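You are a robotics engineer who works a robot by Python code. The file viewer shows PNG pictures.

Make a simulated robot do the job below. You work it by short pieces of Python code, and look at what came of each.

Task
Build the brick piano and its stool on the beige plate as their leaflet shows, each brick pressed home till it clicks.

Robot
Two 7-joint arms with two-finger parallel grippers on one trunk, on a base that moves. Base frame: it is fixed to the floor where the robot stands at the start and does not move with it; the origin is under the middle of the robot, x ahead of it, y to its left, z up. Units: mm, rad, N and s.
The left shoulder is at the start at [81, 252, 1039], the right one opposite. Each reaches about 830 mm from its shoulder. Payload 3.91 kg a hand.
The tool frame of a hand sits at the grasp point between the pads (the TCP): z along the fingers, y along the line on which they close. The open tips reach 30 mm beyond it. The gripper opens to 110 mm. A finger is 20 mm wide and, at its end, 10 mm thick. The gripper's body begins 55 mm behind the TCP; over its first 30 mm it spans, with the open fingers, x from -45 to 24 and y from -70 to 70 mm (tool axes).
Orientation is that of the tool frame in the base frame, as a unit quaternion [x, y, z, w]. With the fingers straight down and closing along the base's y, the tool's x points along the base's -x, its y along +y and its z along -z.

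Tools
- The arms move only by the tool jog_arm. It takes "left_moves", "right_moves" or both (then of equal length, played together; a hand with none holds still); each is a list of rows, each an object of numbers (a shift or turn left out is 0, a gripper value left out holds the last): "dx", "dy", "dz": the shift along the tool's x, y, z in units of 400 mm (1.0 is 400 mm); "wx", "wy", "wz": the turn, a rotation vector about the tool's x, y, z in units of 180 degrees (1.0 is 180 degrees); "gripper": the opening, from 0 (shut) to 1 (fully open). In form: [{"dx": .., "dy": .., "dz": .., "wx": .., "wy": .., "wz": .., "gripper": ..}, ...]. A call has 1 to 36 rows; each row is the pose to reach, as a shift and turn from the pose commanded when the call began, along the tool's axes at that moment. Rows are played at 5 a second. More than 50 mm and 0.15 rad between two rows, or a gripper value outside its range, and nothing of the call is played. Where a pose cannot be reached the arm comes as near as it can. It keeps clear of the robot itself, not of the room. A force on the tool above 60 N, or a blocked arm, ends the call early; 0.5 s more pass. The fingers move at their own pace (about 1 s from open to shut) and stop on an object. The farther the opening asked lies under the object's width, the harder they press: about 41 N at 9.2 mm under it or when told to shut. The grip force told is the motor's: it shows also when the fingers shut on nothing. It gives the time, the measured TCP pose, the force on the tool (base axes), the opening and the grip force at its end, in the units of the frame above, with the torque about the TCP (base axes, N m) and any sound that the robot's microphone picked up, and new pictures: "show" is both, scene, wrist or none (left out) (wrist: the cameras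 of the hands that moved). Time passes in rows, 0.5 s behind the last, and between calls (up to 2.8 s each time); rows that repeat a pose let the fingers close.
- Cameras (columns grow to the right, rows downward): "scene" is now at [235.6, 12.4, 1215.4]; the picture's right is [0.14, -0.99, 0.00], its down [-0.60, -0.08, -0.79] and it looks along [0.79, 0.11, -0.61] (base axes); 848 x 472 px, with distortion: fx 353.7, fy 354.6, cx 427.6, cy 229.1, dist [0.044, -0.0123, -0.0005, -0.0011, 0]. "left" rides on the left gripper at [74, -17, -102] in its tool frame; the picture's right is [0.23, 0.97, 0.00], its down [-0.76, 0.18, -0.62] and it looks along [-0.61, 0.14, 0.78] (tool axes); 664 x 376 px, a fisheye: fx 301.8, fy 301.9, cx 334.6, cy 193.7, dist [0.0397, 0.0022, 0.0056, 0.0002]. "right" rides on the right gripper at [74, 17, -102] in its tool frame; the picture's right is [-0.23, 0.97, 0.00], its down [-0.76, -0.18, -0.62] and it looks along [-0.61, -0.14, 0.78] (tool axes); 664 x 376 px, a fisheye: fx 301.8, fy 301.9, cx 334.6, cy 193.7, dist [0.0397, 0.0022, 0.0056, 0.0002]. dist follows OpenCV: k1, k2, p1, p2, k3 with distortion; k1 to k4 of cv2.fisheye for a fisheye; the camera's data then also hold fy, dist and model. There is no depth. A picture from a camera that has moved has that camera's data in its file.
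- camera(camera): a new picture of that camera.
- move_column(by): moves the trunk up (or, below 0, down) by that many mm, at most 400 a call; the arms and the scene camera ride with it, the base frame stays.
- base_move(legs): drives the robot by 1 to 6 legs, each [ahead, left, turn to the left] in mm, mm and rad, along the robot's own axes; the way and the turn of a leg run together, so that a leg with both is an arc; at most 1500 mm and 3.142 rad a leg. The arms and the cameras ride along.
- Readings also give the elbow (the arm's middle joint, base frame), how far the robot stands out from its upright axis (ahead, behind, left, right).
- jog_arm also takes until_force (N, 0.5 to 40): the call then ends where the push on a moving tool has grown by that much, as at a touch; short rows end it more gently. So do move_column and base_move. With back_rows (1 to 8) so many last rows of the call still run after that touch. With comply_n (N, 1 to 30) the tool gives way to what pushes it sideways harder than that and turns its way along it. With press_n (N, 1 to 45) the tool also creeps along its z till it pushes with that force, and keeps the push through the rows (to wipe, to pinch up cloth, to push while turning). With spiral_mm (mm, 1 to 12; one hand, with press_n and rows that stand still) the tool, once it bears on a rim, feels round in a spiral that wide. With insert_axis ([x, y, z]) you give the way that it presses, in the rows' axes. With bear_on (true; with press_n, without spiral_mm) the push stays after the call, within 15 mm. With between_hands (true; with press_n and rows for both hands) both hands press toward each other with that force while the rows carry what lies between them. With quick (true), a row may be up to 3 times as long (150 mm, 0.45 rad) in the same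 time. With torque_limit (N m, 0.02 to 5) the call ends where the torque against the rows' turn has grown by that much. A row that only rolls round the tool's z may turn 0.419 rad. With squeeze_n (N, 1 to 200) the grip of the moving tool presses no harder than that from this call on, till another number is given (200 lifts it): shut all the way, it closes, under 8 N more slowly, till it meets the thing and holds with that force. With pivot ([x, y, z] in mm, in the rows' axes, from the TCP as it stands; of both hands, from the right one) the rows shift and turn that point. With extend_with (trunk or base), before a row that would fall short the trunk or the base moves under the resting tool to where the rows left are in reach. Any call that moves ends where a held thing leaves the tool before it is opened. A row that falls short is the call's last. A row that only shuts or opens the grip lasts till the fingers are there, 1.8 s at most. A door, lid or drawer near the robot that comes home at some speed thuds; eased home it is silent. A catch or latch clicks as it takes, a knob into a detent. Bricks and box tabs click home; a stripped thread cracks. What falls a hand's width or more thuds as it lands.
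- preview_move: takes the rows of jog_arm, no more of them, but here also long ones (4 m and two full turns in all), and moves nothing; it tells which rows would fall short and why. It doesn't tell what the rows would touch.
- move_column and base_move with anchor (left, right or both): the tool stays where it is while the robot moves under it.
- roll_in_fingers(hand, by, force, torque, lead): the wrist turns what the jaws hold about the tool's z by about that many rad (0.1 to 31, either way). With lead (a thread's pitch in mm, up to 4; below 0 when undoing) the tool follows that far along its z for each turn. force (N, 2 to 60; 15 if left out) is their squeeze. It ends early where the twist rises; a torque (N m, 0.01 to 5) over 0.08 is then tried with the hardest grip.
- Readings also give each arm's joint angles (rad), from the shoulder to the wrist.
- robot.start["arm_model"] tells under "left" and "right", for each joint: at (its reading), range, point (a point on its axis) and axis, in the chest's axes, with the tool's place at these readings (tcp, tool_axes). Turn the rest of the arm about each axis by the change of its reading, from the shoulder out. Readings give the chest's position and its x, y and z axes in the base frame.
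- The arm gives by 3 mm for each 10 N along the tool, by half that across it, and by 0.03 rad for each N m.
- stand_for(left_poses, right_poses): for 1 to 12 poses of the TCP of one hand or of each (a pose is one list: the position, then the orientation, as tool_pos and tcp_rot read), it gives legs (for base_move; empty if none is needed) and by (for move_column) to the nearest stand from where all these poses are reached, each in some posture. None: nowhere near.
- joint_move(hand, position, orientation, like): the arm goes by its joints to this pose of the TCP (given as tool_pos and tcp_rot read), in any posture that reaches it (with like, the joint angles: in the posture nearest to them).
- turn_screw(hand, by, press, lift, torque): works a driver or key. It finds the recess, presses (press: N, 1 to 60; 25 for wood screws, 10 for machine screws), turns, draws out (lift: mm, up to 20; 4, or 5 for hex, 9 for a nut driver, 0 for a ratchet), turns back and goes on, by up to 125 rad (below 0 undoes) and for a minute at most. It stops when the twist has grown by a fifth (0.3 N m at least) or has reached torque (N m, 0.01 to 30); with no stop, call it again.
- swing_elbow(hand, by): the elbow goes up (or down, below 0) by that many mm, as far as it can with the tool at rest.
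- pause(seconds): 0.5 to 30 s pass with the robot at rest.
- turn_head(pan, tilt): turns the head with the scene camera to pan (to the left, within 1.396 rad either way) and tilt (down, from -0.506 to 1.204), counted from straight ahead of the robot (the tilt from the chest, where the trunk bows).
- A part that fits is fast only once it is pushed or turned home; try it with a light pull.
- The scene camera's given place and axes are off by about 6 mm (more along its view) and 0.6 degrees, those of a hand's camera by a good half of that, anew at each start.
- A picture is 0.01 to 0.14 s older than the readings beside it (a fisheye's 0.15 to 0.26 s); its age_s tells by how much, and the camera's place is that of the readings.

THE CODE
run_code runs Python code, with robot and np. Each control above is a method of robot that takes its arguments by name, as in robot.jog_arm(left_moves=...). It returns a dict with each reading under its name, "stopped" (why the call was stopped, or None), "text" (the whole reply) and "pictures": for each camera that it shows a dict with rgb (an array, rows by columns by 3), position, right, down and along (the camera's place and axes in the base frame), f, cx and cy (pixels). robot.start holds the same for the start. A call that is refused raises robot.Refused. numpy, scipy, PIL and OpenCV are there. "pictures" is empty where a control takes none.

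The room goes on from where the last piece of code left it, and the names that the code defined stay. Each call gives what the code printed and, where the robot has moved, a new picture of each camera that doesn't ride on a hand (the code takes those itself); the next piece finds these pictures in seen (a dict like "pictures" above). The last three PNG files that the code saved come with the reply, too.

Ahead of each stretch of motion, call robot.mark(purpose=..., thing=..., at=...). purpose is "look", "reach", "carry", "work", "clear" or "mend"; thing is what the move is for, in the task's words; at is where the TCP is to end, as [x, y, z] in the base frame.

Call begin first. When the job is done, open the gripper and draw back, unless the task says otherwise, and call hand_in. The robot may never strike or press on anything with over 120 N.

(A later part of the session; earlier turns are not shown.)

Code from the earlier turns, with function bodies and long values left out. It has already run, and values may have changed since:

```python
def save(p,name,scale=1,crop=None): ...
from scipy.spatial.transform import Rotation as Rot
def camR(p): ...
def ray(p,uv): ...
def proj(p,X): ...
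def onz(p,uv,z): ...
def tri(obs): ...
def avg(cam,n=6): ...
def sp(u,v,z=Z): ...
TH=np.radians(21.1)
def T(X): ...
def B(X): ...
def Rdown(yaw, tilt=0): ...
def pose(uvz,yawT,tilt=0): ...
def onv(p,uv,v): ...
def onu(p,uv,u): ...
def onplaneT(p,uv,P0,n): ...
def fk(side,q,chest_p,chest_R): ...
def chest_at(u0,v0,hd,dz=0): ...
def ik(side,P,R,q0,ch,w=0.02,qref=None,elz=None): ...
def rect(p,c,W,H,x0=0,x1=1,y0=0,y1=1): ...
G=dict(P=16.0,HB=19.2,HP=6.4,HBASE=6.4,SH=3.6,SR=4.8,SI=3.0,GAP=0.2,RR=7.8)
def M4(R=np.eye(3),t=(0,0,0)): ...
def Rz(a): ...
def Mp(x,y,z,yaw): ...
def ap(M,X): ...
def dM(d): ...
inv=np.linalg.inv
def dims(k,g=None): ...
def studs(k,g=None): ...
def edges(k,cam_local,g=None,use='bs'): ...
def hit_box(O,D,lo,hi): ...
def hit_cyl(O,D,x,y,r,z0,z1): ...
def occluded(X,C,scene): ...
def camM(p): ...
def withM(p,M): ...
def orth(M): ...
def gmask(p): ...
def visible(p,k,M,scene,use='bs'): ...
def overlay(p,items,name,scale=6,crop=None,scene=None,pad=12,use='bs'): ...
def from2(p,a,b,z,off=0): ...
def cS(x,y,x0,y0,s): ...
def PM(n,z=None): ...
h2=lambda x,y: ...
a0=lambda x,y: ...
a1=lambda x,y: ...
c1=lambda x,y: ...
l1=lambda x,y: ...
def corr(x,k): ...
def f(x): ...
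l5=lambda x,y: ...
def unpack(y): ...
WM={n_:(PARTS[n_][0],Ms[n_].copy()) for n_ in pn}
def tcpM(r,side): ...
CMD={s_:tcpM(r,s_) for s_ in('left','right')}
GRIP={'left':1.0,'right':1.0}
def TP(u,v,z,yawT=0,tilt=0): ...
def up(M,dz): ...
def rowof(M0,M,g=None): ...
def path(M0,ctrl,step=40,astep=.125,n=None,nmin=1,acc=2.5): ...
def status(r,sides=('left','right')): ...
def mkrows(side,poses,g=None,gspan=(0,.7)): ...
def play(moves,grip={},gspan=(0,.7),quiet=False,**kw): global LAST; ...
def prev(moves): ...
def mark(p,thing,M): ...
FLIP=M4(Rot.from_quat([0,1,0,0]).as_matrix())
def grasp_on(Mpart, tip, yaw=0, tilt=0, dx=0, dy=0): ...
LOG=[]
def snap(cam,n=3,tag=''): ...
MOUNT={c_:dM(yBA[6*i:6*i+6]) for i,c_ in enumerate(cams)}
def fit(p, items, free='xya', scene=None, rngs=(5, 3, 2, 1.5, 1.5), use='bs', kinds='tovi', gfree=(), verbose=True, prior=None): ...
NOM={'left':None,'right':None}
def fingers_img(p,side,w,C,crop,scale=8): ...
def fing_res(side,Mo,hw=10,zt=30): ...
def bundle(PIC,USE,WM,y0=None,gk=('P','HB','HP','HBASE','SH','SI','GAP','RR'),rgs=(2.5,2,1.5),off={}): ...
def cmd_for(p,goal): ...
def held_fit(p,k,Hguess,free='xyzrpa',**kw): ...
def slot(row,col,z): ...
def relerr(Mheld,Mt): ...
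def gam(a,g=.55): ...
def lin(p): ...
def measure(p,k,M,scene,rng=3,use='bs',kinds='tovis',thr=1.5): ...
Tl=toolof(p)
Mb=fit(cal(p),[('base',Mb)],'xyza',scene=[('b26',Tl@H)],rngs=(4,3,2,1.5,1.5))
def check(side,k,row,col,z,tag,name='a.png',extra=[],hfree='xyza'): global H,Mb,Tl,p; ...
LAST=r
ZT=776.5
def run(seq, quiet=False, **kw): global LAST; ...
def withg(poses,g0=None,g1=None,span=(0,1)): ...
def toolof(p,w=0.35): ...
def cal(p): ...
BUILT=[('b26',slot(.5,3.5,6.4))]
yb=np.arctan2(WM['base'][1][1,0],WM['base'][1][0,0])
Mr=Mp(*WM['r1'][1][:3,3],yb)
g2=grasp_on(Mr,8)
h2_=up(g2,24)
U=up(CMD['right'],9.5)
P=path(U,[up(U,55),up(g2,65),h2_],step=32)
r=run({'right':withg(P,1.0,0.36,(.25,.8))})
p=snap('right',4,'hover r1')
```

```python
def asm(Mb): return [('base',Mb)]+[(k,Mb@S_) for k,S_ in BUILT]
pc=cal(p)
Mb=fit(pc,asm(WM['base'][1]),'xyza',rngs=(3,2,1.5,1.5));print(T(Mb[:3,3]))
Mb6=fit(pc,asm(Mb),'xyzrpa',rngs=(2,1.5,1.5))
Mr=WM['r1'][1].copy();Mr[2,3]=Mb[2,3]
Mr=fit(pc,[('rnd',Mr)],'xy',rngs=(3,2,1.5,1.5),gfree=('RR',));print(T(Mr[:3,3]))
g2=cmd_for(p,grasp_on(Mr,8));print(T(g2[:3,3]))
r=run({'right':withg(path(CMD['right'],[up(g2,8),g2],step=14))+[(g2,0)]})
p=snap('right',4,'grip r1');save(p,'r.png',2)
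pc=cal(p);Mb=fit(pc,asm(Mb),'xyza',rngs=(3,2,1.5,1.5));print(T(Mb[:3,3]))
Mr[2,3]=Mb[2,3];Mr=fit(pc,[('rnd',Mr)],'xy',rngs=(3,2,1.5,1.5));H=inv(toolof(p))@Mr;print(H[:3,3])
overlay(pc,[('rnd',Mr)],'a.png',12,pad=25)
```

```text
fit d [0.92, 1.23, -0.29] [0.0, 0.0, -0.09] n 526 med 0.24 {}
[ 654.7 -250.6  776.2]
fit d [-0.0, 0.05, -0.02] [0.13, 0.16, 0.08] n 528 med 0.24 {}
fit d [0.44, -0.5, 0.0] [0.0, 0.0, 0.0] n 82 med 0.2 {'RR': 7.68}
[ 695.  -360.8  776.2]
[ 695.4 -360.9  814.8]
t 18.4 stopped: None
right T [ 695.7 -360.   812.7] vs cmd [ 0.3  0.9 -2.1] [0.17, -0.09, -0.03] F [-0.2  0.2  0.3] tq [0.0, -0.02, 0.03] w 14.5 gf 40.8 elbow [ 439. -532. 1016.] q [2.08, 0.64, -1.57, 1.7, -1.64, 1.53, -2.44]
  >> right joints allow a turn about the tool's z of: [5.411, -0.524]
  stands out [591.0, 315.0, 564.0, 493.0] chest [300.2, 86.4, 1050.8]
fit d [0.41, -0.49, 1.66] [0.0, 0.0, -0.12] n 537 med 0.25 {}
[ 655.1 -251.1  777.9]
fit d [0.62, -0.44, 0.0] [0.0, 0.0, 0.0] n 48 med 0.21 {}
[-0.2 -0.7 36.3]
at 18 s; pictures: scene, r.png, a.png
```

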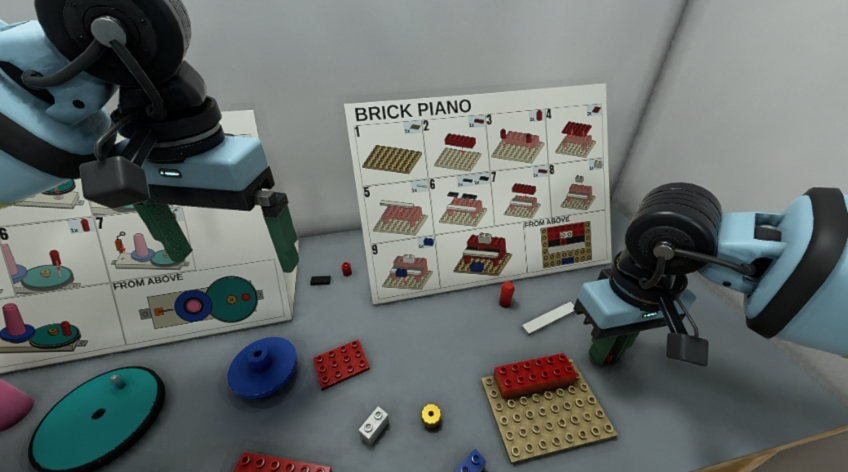

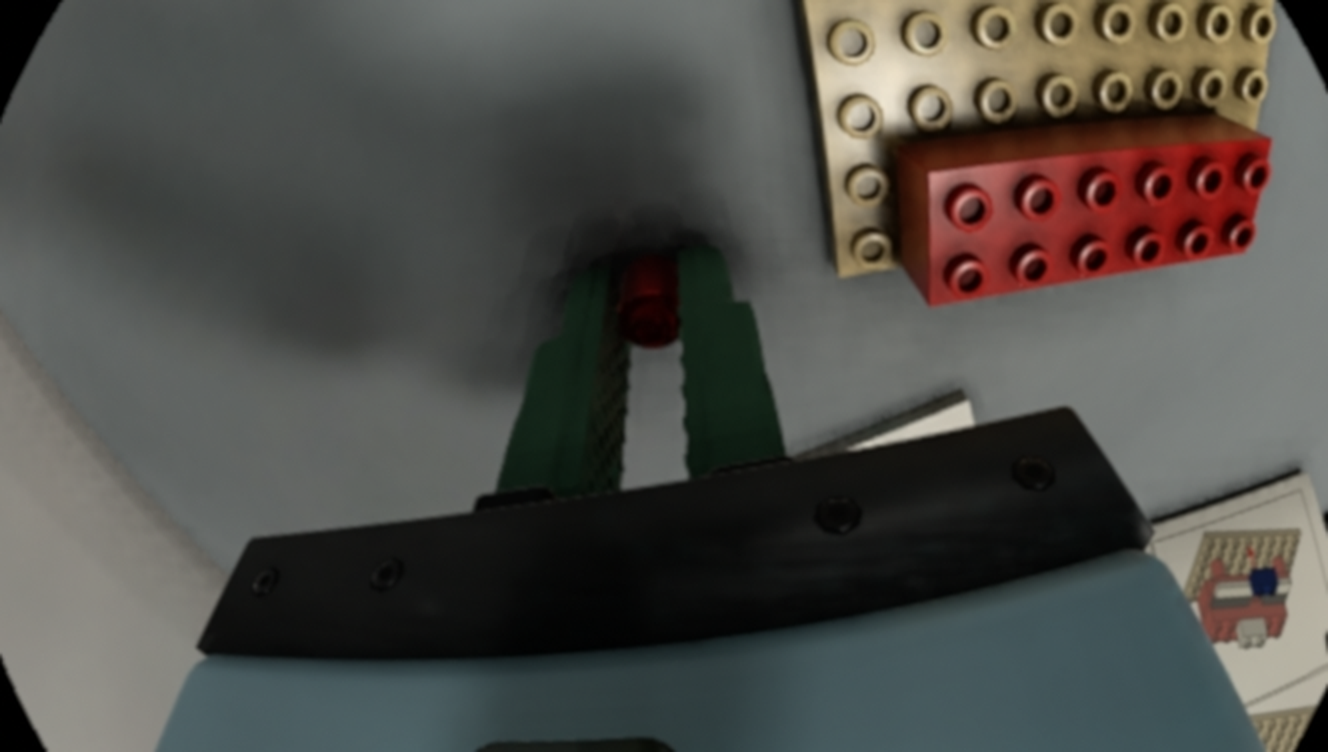

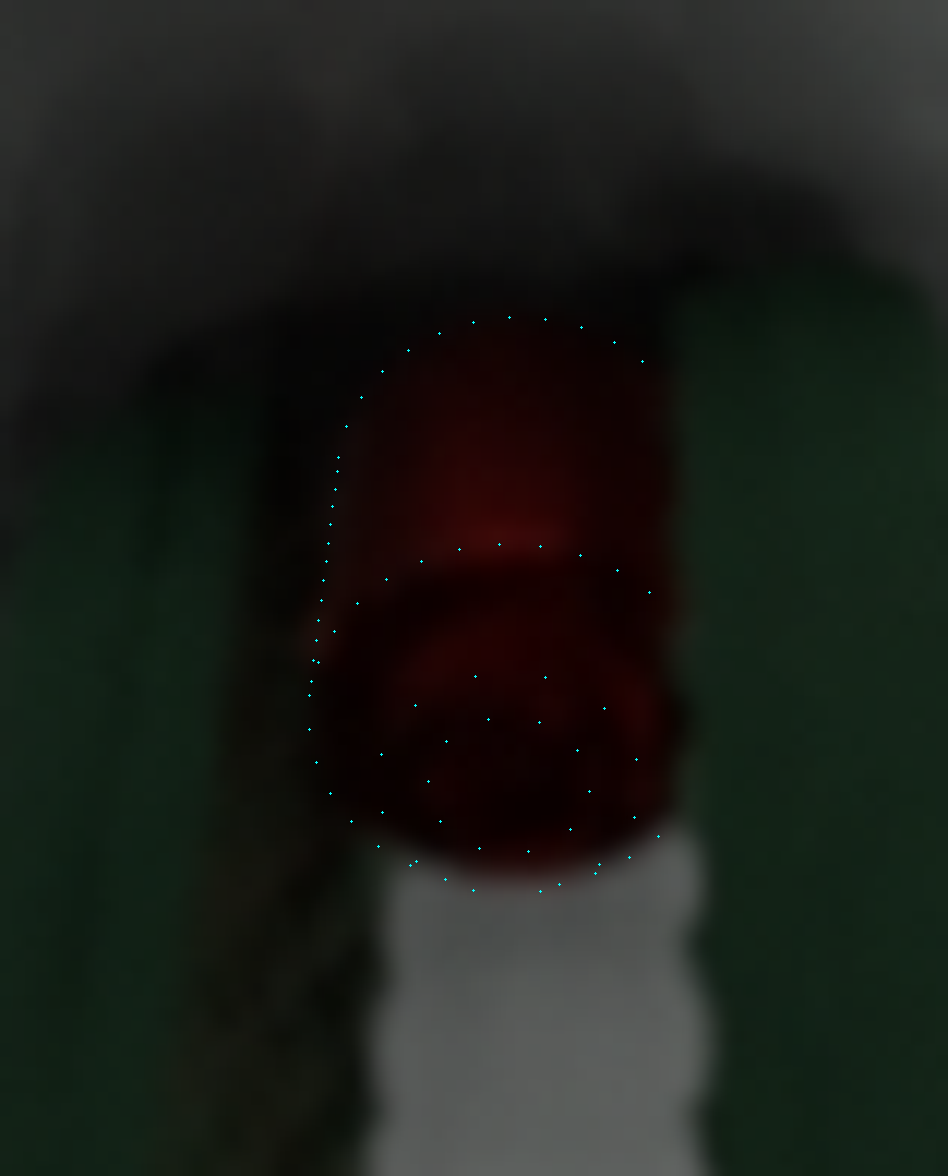

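```python
H=orth(M4(FLIP[:3,:3],(-0.1,-0.5,36.3)))
tgt=Mb@slot(3,6,6.4);goal=cmd_for(p,tgt@inv(H));hov=up(goal,12)
P=path(CMD['right'],[up(CMD['right'],55),up(goal,48),hov],step=28);print([T(M[:3,3]).round().tolist() for M in P])
mark('carry','round red brick, right leg (step 3)',goal)
r=run({'right':withg(P)},show='wrist')
ps=[r['pictures']['right']]+[robot.camera(camera='right')['pictures']['right'] for i in range(4)]
for q in ps:
    q['name']='right';q['cmd']={k:v.copy() for k,v in CMD.items()};print(q['age_s'],q['position'],end=' ');fit(cal(q),asm(Mb),'xyza',scene=[('rnd',toolof(q)@H)],rngs=(4,2,1.5,1.5))
```

```text
[[695.0, -361.0, 824.0], [693.0, -358.0, 843.0], [685.0, -347.0, 862.0], [673.0, -328.0, 869.0], [659.0, -309.0, 867.0], [649.0, -294.0, 852.0], [647.0, -291.0, 838.0], [646.0, -291.0, 833.0]]
t 20.4 stopped: None
right T [ 644.7 -291.4  832.4] vs cmd [-1.8 -0.6 -0.9] [0.19, -0.13, -0.21] F [ 0.7  1.  -0.2] tq [-0.03, 0.02, 0.03] w 14.5 gf 40.8 elbow [ 446. -527. 1027.] q [2.11, 0.61, -1.56, 1.95, -1.62, 1.57, -2.16]
  >> right joints allow a turn about the tool's z of: [5.061, -0.698]
  stands out [536.0, 316.0, 564.0, 480.0] chest [300.1, 86.4, 1050.8]
0.229 [631.6 -48.4 934.4] fit d [0.18, 0.34, -2.46] [0.0, 0.0, -0.13] n 493 med 0.32 {}
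0.229 [631.6 -48.4 934.4] fit d [0.19, 0.35, -2.49] [0.0, 0.0, -0.13] n 499 med 0.31 {}
0.229 [631.6 -48.4 934.4] fit d [0.17, 0.35, -2.48] [0.0, 0.0, -0.15] n 501 med 0.34 {}
0.229 [631.6 -48.4 934.4] fit d [0.21, 0.35, -2.47] [0.0, 0.0, -0.12] n 505 med 0.3 {}
0.229 [631.6 -48.4 934.4] fit d [0.18, 0.35, -2.48] [0.0, 0.0, -0.12] n 492 med 0.32 {}
at 20 s; pictures: scene
```

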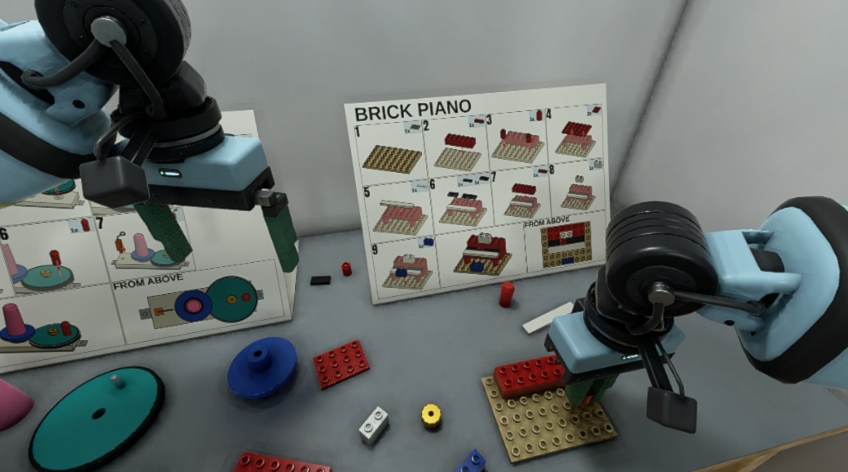

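```python
E=check('right','rnd',3,6,6.4,'hover leg1',extra=BUILT,hfree='xy');print(p['age_s'],p['position'])
overlay(cal(p),[('rnd',Tl@H)],'b.png',12,pad=25)
```

```text
fit d [0.08, 0.21, 0.0] [0.0, 0.0, 0.0] n 50 med 0.25 {}
 held [-0.18, -0.29, 36.3] [-0.0, -0.0, -0.0]
fit d [-1.1, 0.35, -2.61] [0.0, 0.0, -0.11] n 621 med 0.18 {}
 held vs slot [1.02, -0.42, 15.04] [0.0, -0.0, 0.18]
0.229 [631.6 -48.4 934.4]
at 20 s; pictures: a.png, b.png
```

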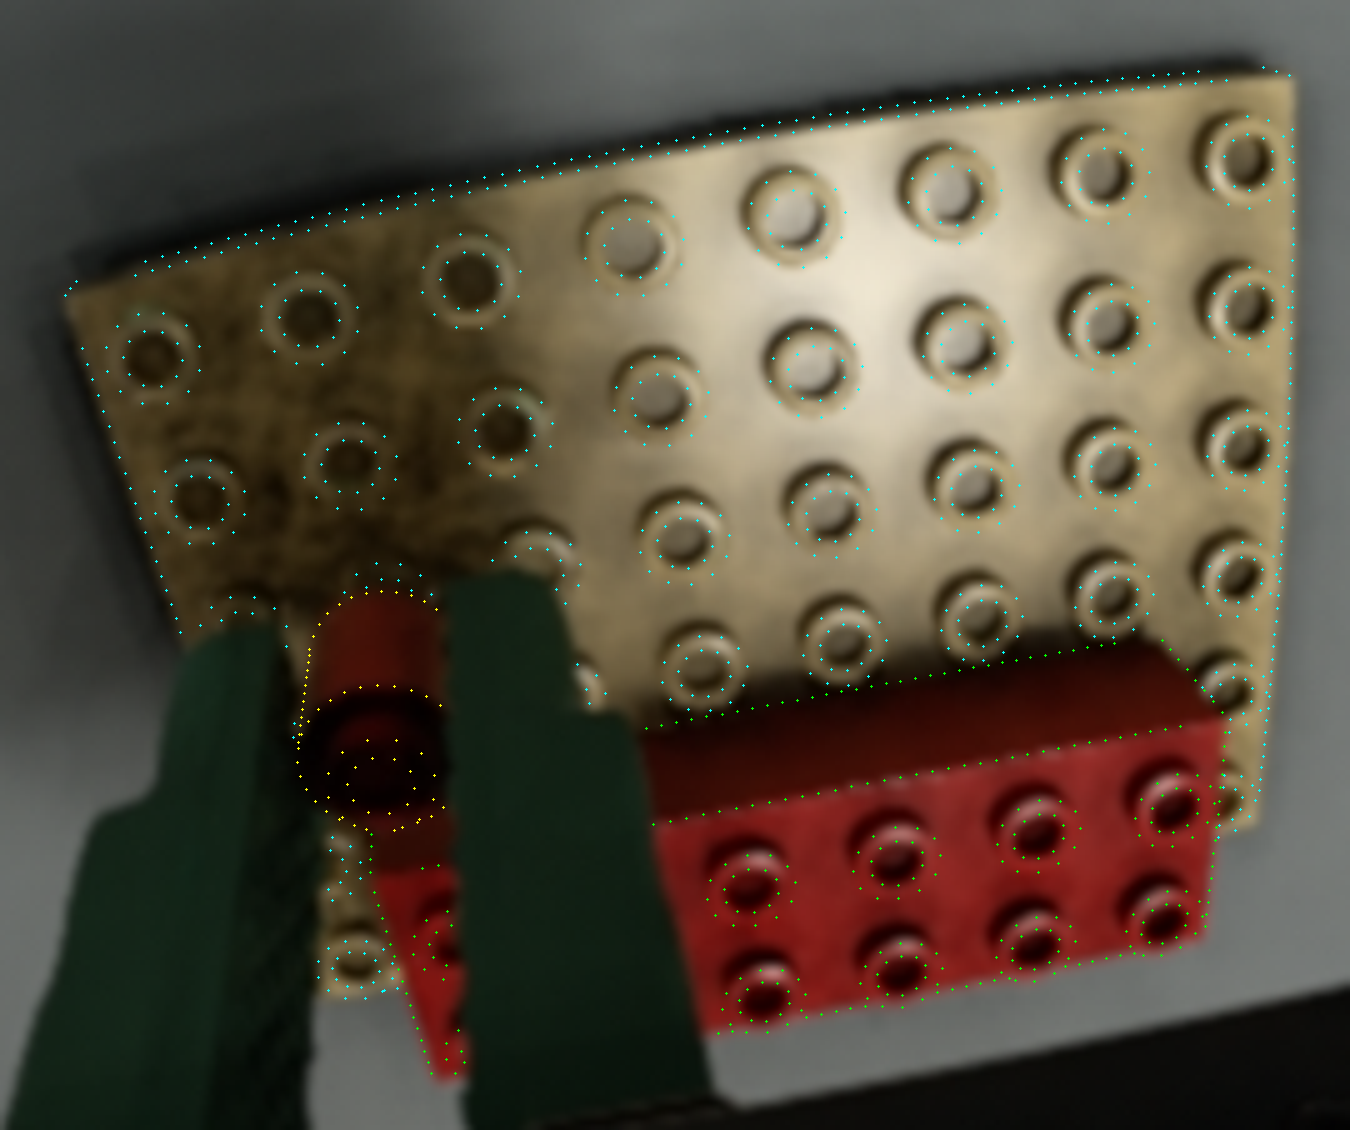

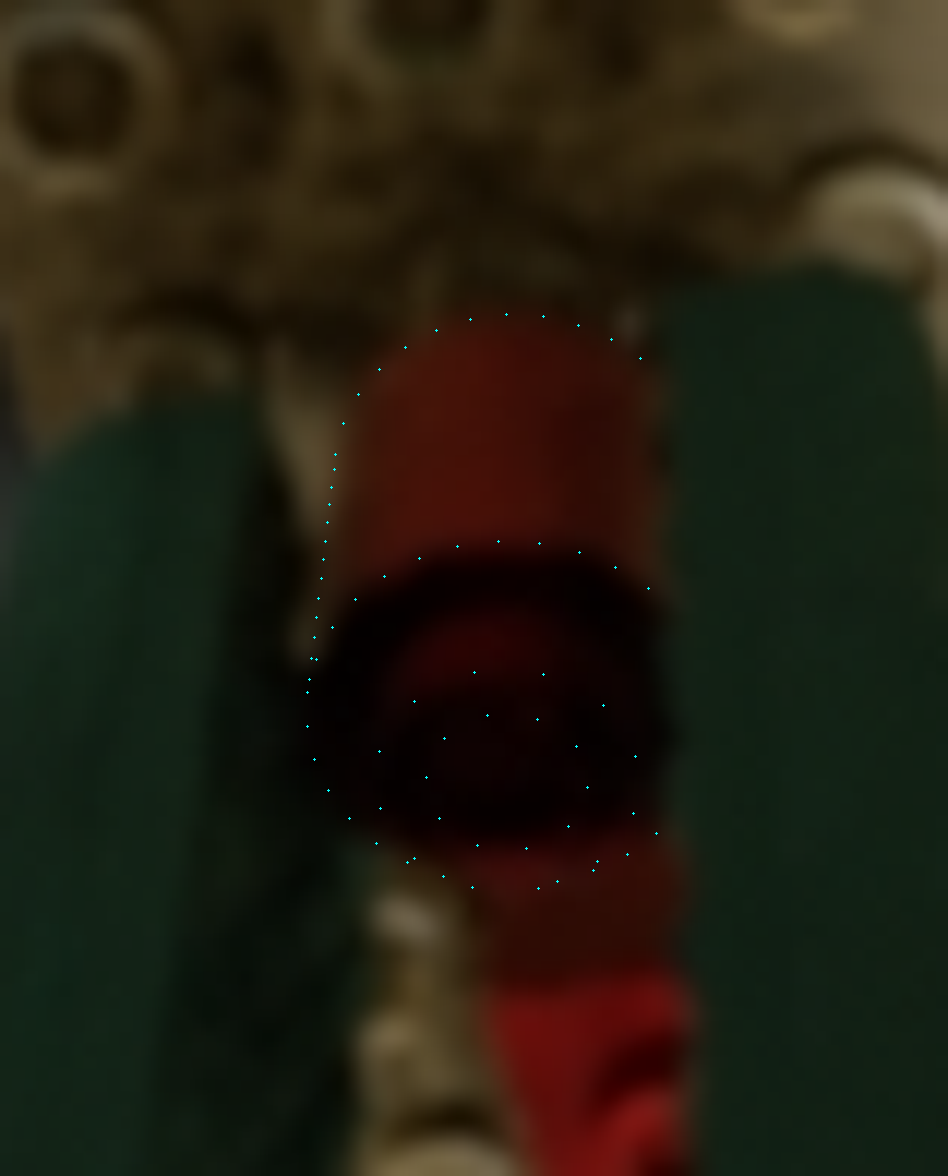

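```python
print(np.abs(ps[-1]['rgb'].astype(int)-p['rgb']).mean(),np.abs(ps[-1]['rgb'].astype(int)-ps[-2]['rgb']).mean())
fit(cal(ps[-1]),asm(Mb),'xyza',scene=[('rnd',toolof(ps[-1])@H)],rngs=(3,2,1.5,1.5))
r=robot.pause(seconds=0.5);LAST=r;status(r,['right'])
E=check('right','rnd',3,6,6.4,'hover leg1 settled',extra=BUILT,hfree='xy');print(p['age_s'],p['position'])
```

```text
4.14243810347774 7.531172562590789
fit d [-0.0, -0.0, 0.01] [0.0, 0.0, -0.0] n 623 med 0.18 {}
t 20.9 stopped: None
right T [ 644.9 -291.5  832.4] vs cmd [-1.6 -0.6 -0.9] [0.19, -0.13, -0.21] F [ 0.2 -0.9  0. ] tq [0.0, 0.03, 0.03] w 14.5 gf 41.1 elbow [ 446. -527. 1027.] q [2.11, 0.61, -1.56, 1.95, -1.62, 1.57, -2.16]
  stands out [536.0, 315.0, 564.0, 480.0] chest [300.2, 86.4, 1050.8]
fit d [0.01, 0.08, 0.0] [0.0, 0.0, 0.0] n 53 med 0.31 {}
 held [-0.19, -0.22, 36.3] [0.0, -0.0, -0.0]
fit d [0.15, -0.09, 2.3] [0.0, 0.0, -0.01] n 621 med 0.2 {}
 held vs slot [0.91, -0.28, 12.74] [-0.0, -0.0, 0.19]
0.24 [631.7 -48.4 934.4]
at 21 s; pictures: scene, a.png
```

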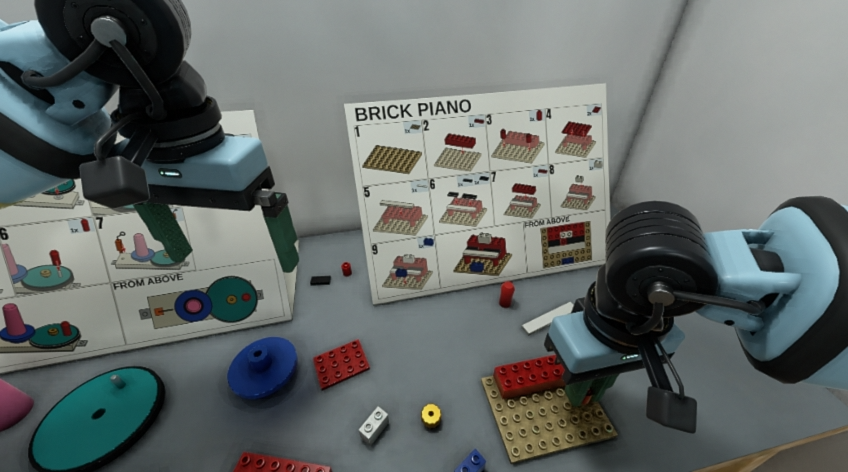

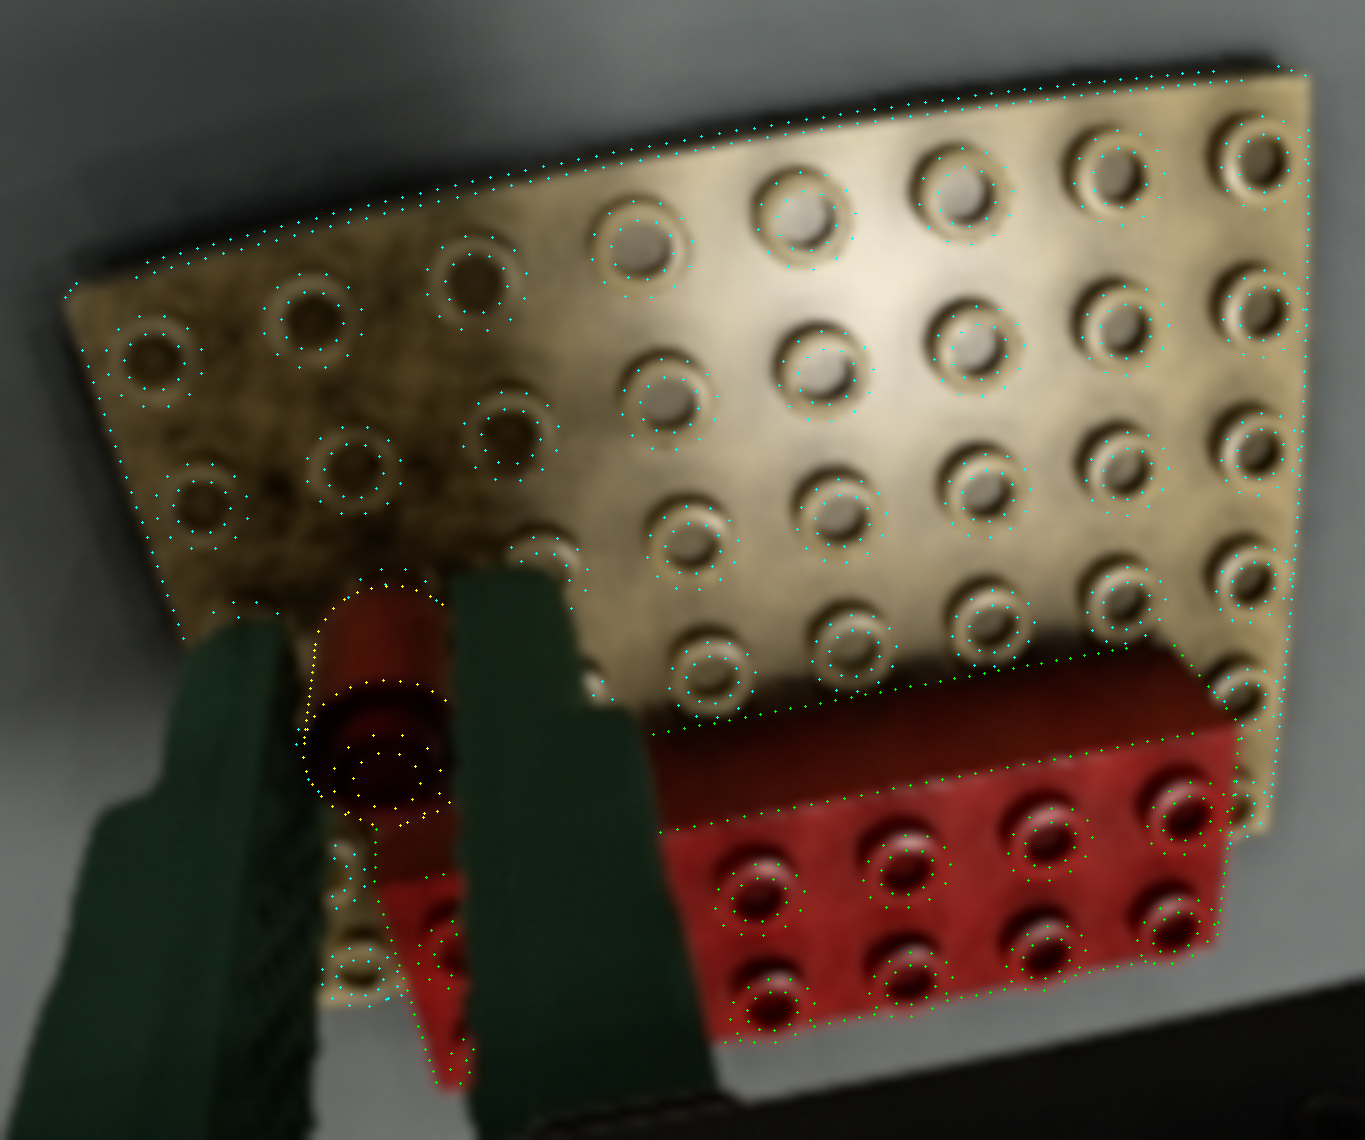

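```python
H=orth(M4(FLIP[:3,:3],(-0.15,-0.4,36.3)))
Mb6=fit(cal(p),asm(Mb),'xyzrpa',scene=[('rnd',Tl@H)],rngs=(2,1.5,1.5))
relerr(Tl@H,Mb6@slot(3,6,6.4));E=relerr(Tl@H,Mb@slot(3,6,6.4))
def corrected(side,p,H,tgt,yaw=True):
    # command pose that brings the held part onto the slot, keeping the hand's lean
    Mh=toolof(p)@H;a=0
    if yaw: R_=tgt[:3,:3]@Mh[:3,:3].T;a=np.arctan2(R_[1,0]-R_[0,1],R_[0,0]+R_[1,1])
    D=M4(t=tgt[:3,3])@M4(Rz(a))@M4(t=-Mh[:3,3]);return orth(D@p['cmd'][side])
goal=corrected('right',p,H,Mb@slot(3,6,6.4),yaw=False)
r=run({'right':withg(path(CMD['right'],[up(goal,5.5)],n=2))},quiet=True)
mark('work','round red brick, right leg (step 3)',goal)
r=run({'right':[(CMD['right'],None)]*6},press_n=18)
def snap(cam,n=8,tag=''):
    p=avg(cam,n);p['name']=cam;p['tag']=tag;p['read']={k:v for k,v in LAST.items() if k not in('pictures','text')};p['cmd']={k:v.copy() for k,v in CMD.items()};LOG.append(p);return p
CMD['right']=goal.copy()
p=snap('right',8,'leg1 pressed');Tl=toolof(p)
Mb=fit(cal(p),asm(Mb),'xyza',scene=[('rnd',Tl@H)],rngs=(4,3,3,2,1.5,1.5));relerr(Tl@H,Mb@slot(3,6,6.4));overlay(cal(p),asm(Mb)+[('rnd',Tl@H)],'a.png',6)
```

```text
fit d [-0.06, -0.01, 0.02] [0.04, 0.22, 0.02] n 623 med 0.19 {}
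 held vs slot [0.85, -0.44, 12.73] [-0.05, -0.22, 0.18]
 held vs slot [0.87, -0.46, 12.74] [-0.0, -0.0, 0.19]
t 23.0 stopped: None
right T [ 645.6 -291.   820.5] vs cmd [-0.  -0.6 -5.5] [0.19, -0.13, -0.21] F [-2.8 -2.  16.7] tq [0.0, 0.14, -0.03] w 14.5 gf 41.2 elbow [ 447. -526. 1016.] q [2.08, 0.61, -1.57, 1.95, -1.65, 1.55, -2.16]
  >> right joints allow a turn about the tool's z of: [5.236, -0.698]
  stands out [535.0, 316.0, 564.0, 480.0] chest [299.6, 86.6, 1050.6]
fit d [0.49, -0.4, -0.68] [0.0, 0.0, 0.11] n 579 med 0.2 {}
 held vs slot [-0.03, -0.01, 0.83] [0.02, -0.06, 0.12]
at 23 s; pictures: scene, a.png
```

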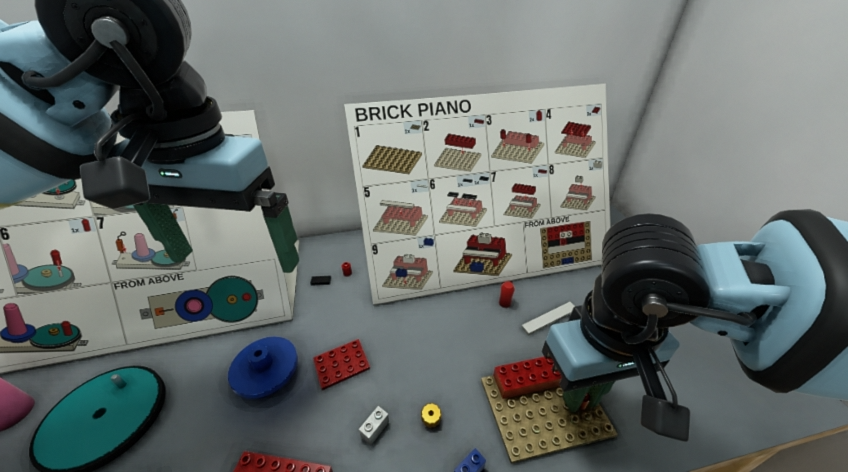

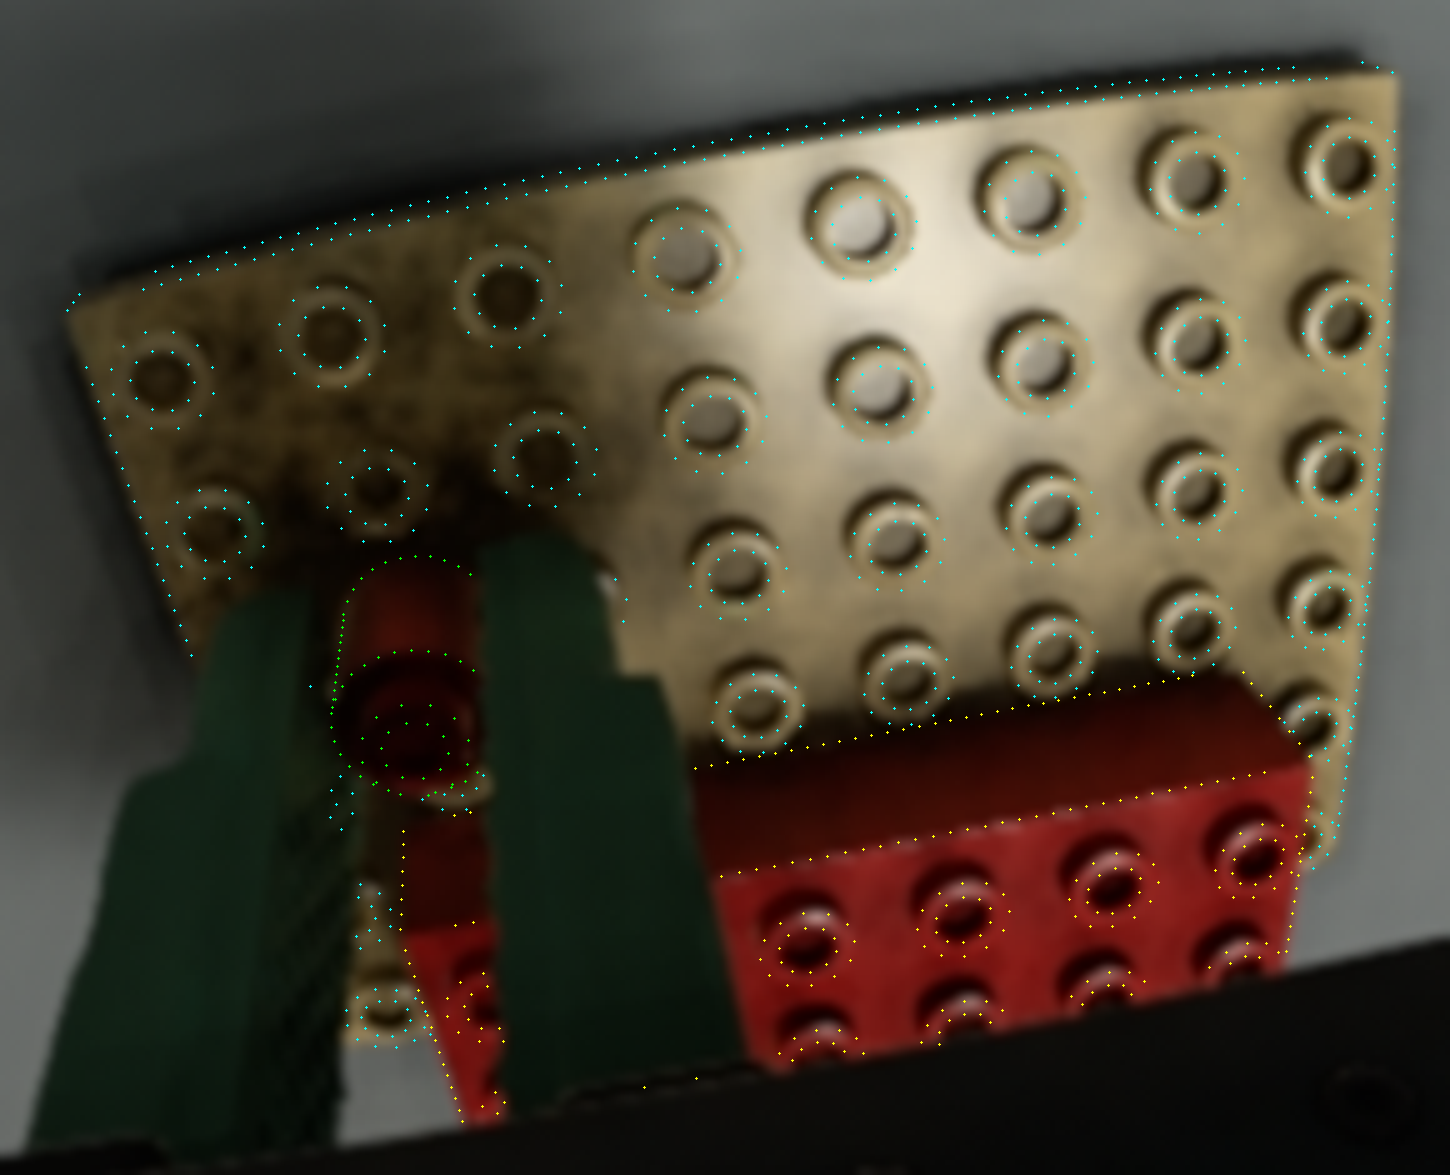

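```python
r=run({'right':[(CMD['right'],None)]*6},press_n=28)
p=snap('right',8,'leg1 pressed2');Tl=toolof(p)
Mb=fit(cal(p),asm(Mb),'xyza',scene=[('rnd',Tl@H)],rngs=(4,3,3,2,1.5,1.5));relerr(Tl@H,Mb@slot(3,6,6.4));held_fit(p,'rnd',H,'xy',rngs=(2,1.5));overlay(cal(p),asm(Mb)+[('rnd',Tl@H)],'a.png',6)
```

```text
t 24.6 stopped: None
right T [ 645.6 -291.   820.5] vs cmd [-0.  -0.6 -0. ] [0.21, -0.24, -0.21] F [-4.4 -2.5 28.2] tq [-0.05, 0.17, 0.01] w 14.5 gf 41.3 elbow [ 447. -526. 1016.] q [2.08, 0.61, -1.57, 1.95, -1.65, 1.55, -2.16]
  >> right joints allow a turn about the tool's z of: [5.236, -0.698]
  stands out [534.0, 317.0, 564.0, 480.0] chest [299.3, 85.7, 1051.8]
fit d [0.0, 0.0, -0.02] [0.0, 0.0, -0.01] n 576 med 0.2 {}
 held vs slot [-0.03, -0.02, 0.84] [0.02, -0.1, 0.13]
fit d [0.02, -0.13, 0.0] [0.0, 0.0, 0.0] n 55 med 0.3 {}
 held [-0.17, -0.53, 36.3] [-0.0, 0.0, 0.0]
at 25 s; pictures: scene, a.png
```

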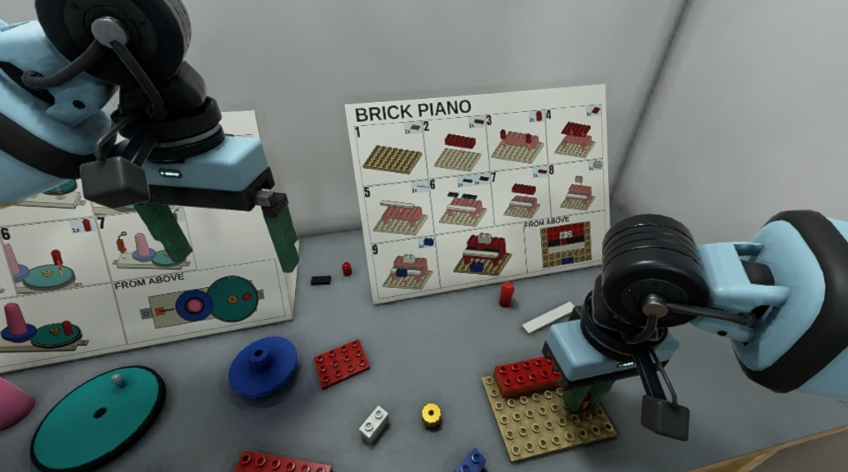

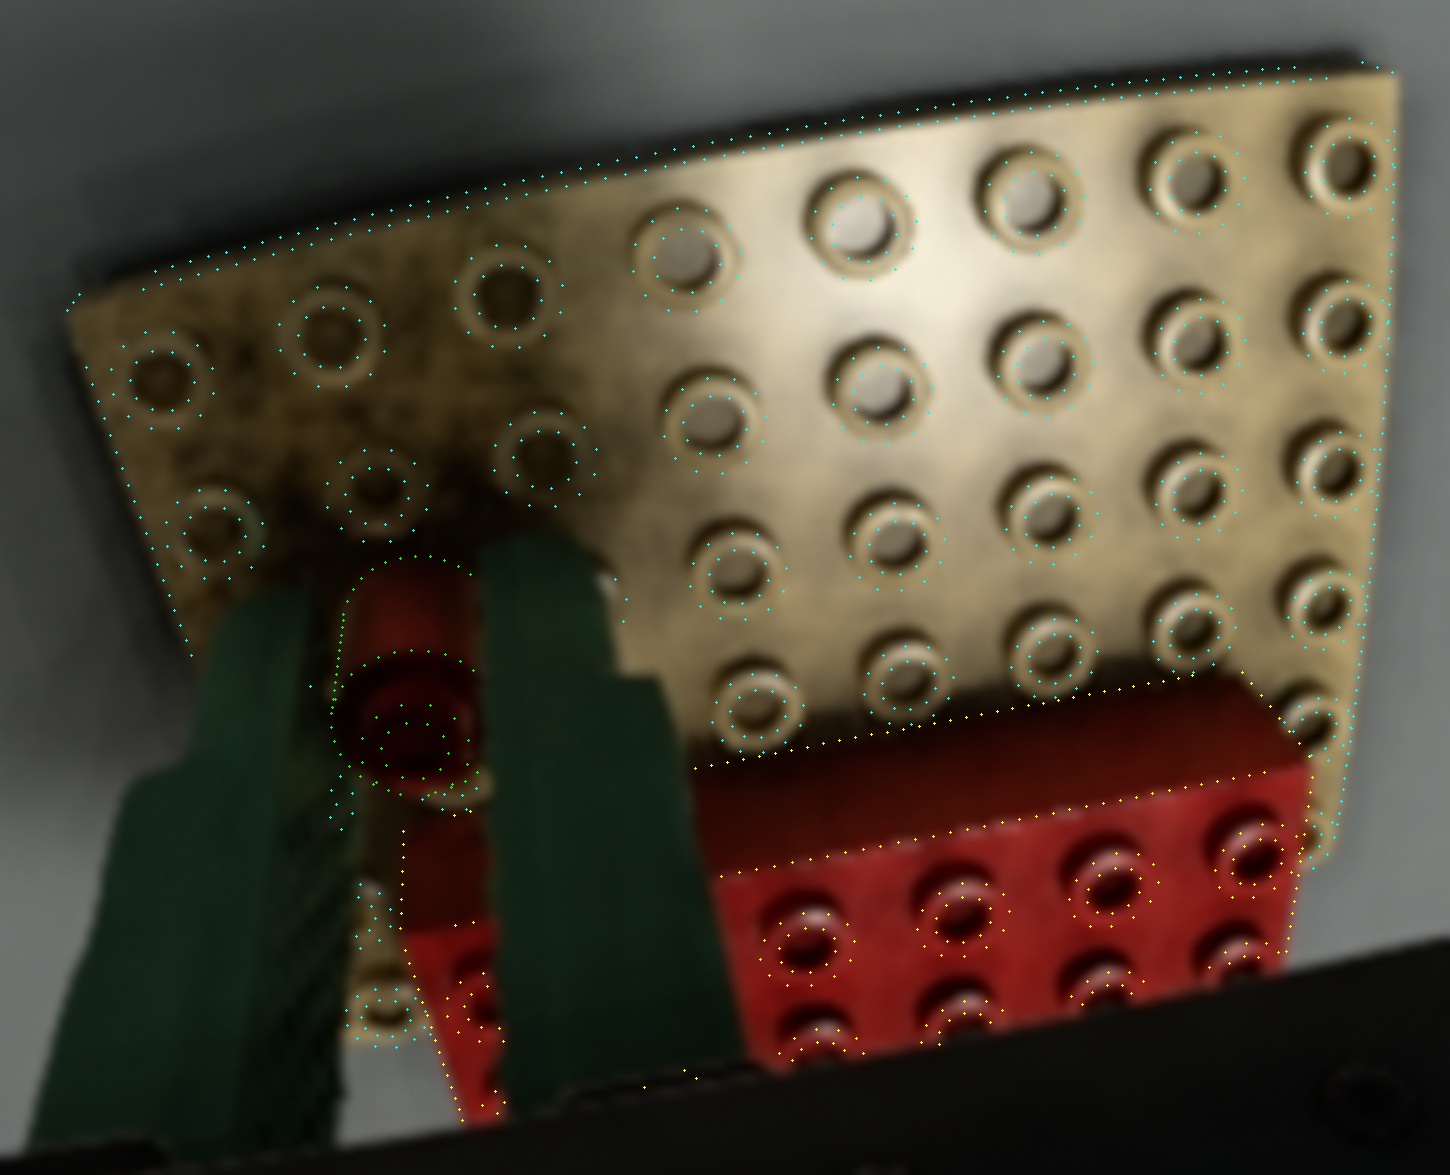

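```python
CMD['right'][2,3]=820.4-28/2.2
mark('mend','round red brick, right leg (step 3)',up(goal,4))
U=up(CMD['right'],10)
r=run({'right':[(U,None),(U,None)]});print(r.get('right_mean force'))
r=run({'right':[(U,0.2),(U,None),(U,None)]});print(r.get('right_mean force'))
p=snap('right',8,'leg1 loosened');Tl=toolof(p)
Mb=fit(cal(p),asm(Mb),'xyza',scene=[('rnd',Tl@H)],rngs=(4,3,3,2,1.5,1.5));relerr(Tl@H,Mb@slot(3,6,6.4))
Ml=fit(cal(p),[('rnd',Mb@slot(3,6,6.4))],'z',rngs=(3,2,1.5))
save(gam(overlay(cal(p),[('rnd',Mb@slot(3,6,6.4))],None,10,pad=40)),'a.png')
```

```text
t 25.2 stopped: None
right T [ 645.5 -290.9  820.5] vs cmd [-0.2 -0.5  2.8] [0.19, -0.13, -0.21] F [ 1.4 -0.   4.7] tq [0.06, -0.01, -0.02] w 14.5 gf 40.6 elbow [ 447. -526. 1016.] q [2.08, 0.61, -1.57, 1.95, -1.65, 1.55, -2.16]
  >> right joints allow a turn about the tool's z of: [5.236, -0.698]
  stands out [535.0, 316.0, 564.0, 480.0] chest [300.0, 86.1, 1050.3]
None
t 26.6 stopped: None
right T [ 645.4 -291.   820.8] vs cmd [-0.2 -0.6  3.1] [0.3, -0.11, -0.21] F [-0.7  0.1  0.2] tq [-0.01, 0.03, -0.04] w 21.8 gf 0.1 elbow [ 447. -526. 1016.] q [2.08, 0.61, -1.57, 1.95, -1.64, 1.56, -2.16]
  >> right joints allow a turn about the tool's z of: [5.236, -0.698]
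  stands out [536.0, 315.0, 564.0, 480.0] chest [300.2, 86.0, 1050.4]
[0.19, 0.14, -0.68]
fit d [0.17, -0.55, -0.02] [0.0, 0.0, -0.03] n 592 med 0.19 {}
 held vs slot [0.05, -0.06, 1.04] [-0.01, -0.01, 0.16]
fit d [0.0, 0.0, 0.81] [0.0, 0.0, 0.0] n 78 med 0.41 {}
at 27 s; pictures: scene, a.png
```

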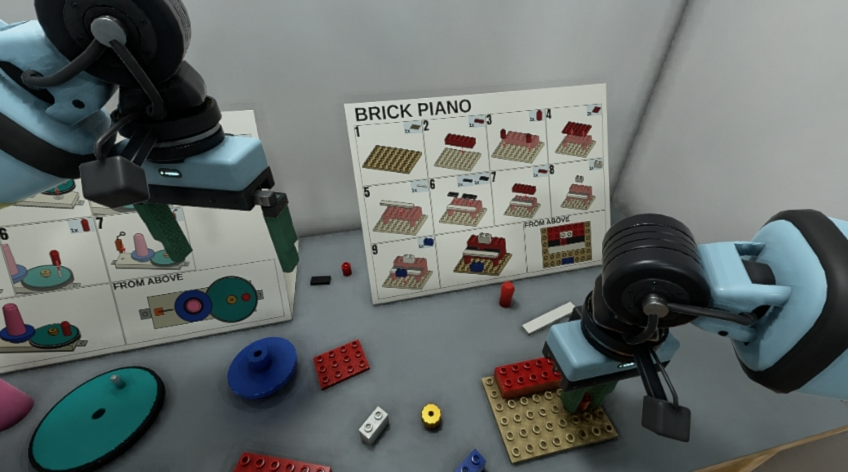

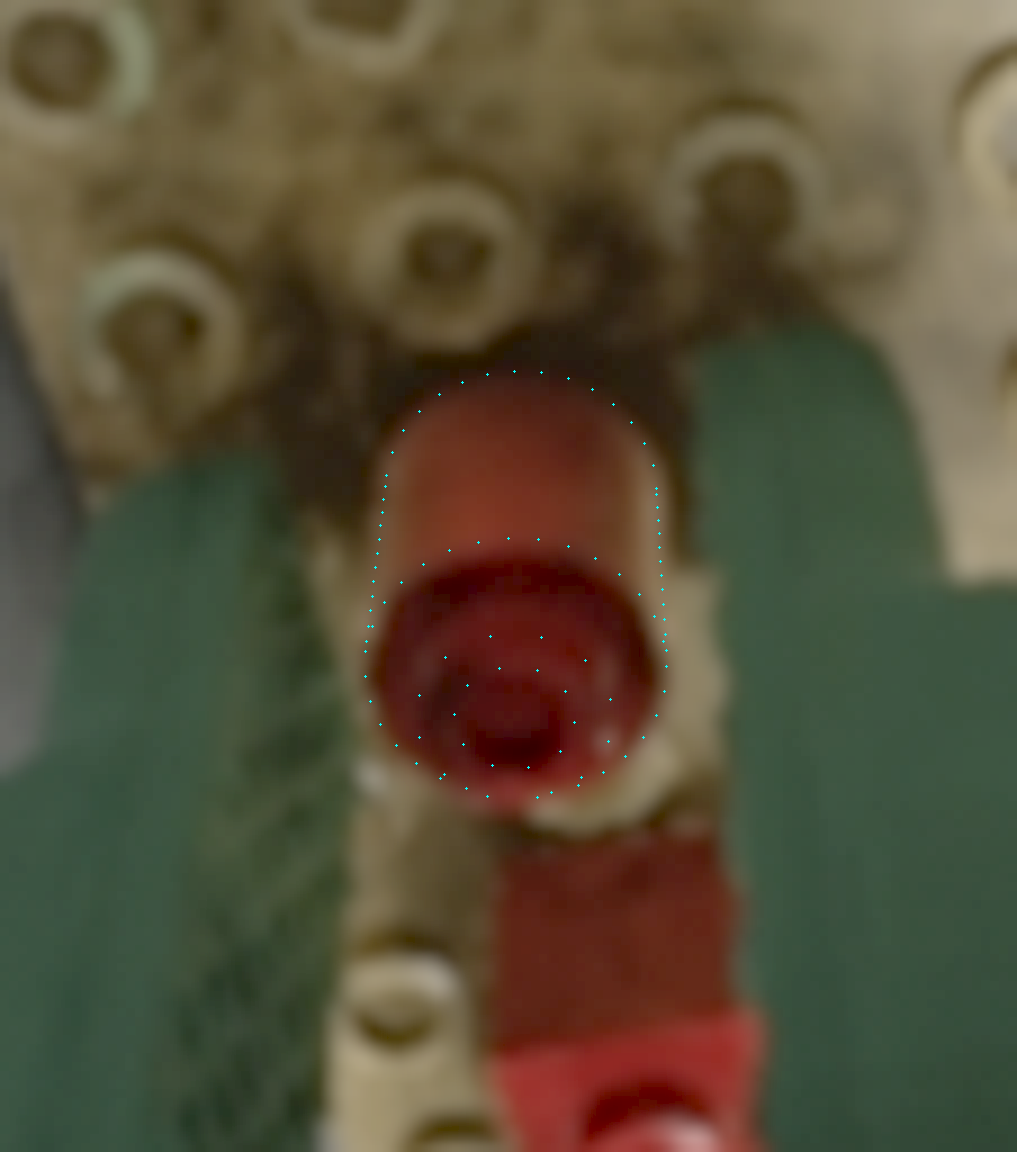

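```python
CMD['right'][2,3]=820.7
U=up(CMD['right'],4)
r=run({'right':[(U,None),(U,None),(U,0)]})
r=run({'right':[(CMD['right'],None)]*6},press_n=24)
p=snap('right',8,'leg1 pressed3');Tl=toolof(p)
Mb=fit(cal(p),asm(Mb),'xyza',scene=[('rnd',Tl@H)],rngs=(4,3,3,2,1.5,1.5));relerr(Tl@H,Mb@slot(3,6,6.4))
Ml=fit(cal(p),[('rnd',Mb@slot(3,6,6.4))],'z',rngs=(3,2,1.5))
save(gam(overlay(cal(p),[('rnd',Mb@slot(3,6,6.4))],None,10,pad=40)),'a.png')
```

```text
t 27.6 stopped: None
right T [ 644.2 -290.8  821.9] vs cmd [-1.4 -0.4 -2.8] [0.3, -0.11, -0.21] F [0. 0. 0.] tq [-0.02, 0.01, 0.0] w 14.8 gf 41.4 elbow [ 447. -526. 1016.] q [2.08, 0.61, -1.57, 1.96, -1.65, 1.56, -2.15]
  >> right joints allow a turn about the tool's z of: [5.236, -0.698]
  stands out [536.0, 315.0, 564.0, 480.0] chest [300.2, 86.0, 1050.4]
t 29.0 stopped: None
right T [ 644.1 -290.9  821.4] vs cmd [-1.6 -0.5 -3.3] [0.21, -0.24, -0.21] F [-4.2 -2.8 26. ] tq [0.01, 0.17, 0.0] w 14.8 gf 41.3 elbow [ 444. -528. 1017.] q [2.08, 0.61, -1.57, 1.95, -1.65, 1.55, -2.16]
  >> right joints allow a turn about the tool's z of: [5.236, -0.698]
  >> heard: click, pop
  stands out [534.0, 316.0, 564.0, 480.0] chest [299.5, 86.6, 1050.6]
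fit d [-0.42, 1.1, -0.11] [0.0, 0.0, -0.08] n 576 med 0.19 {}
 held vs slot [-0.92, -0.03, 0.83] [0.04, -0.08, 0.21]
fit d [0.0, 0.0, 0.4] [0.0, 0.0, 0.0] n 51 med 0.3 {}
at 29 s; pictures: scene, a.png
```

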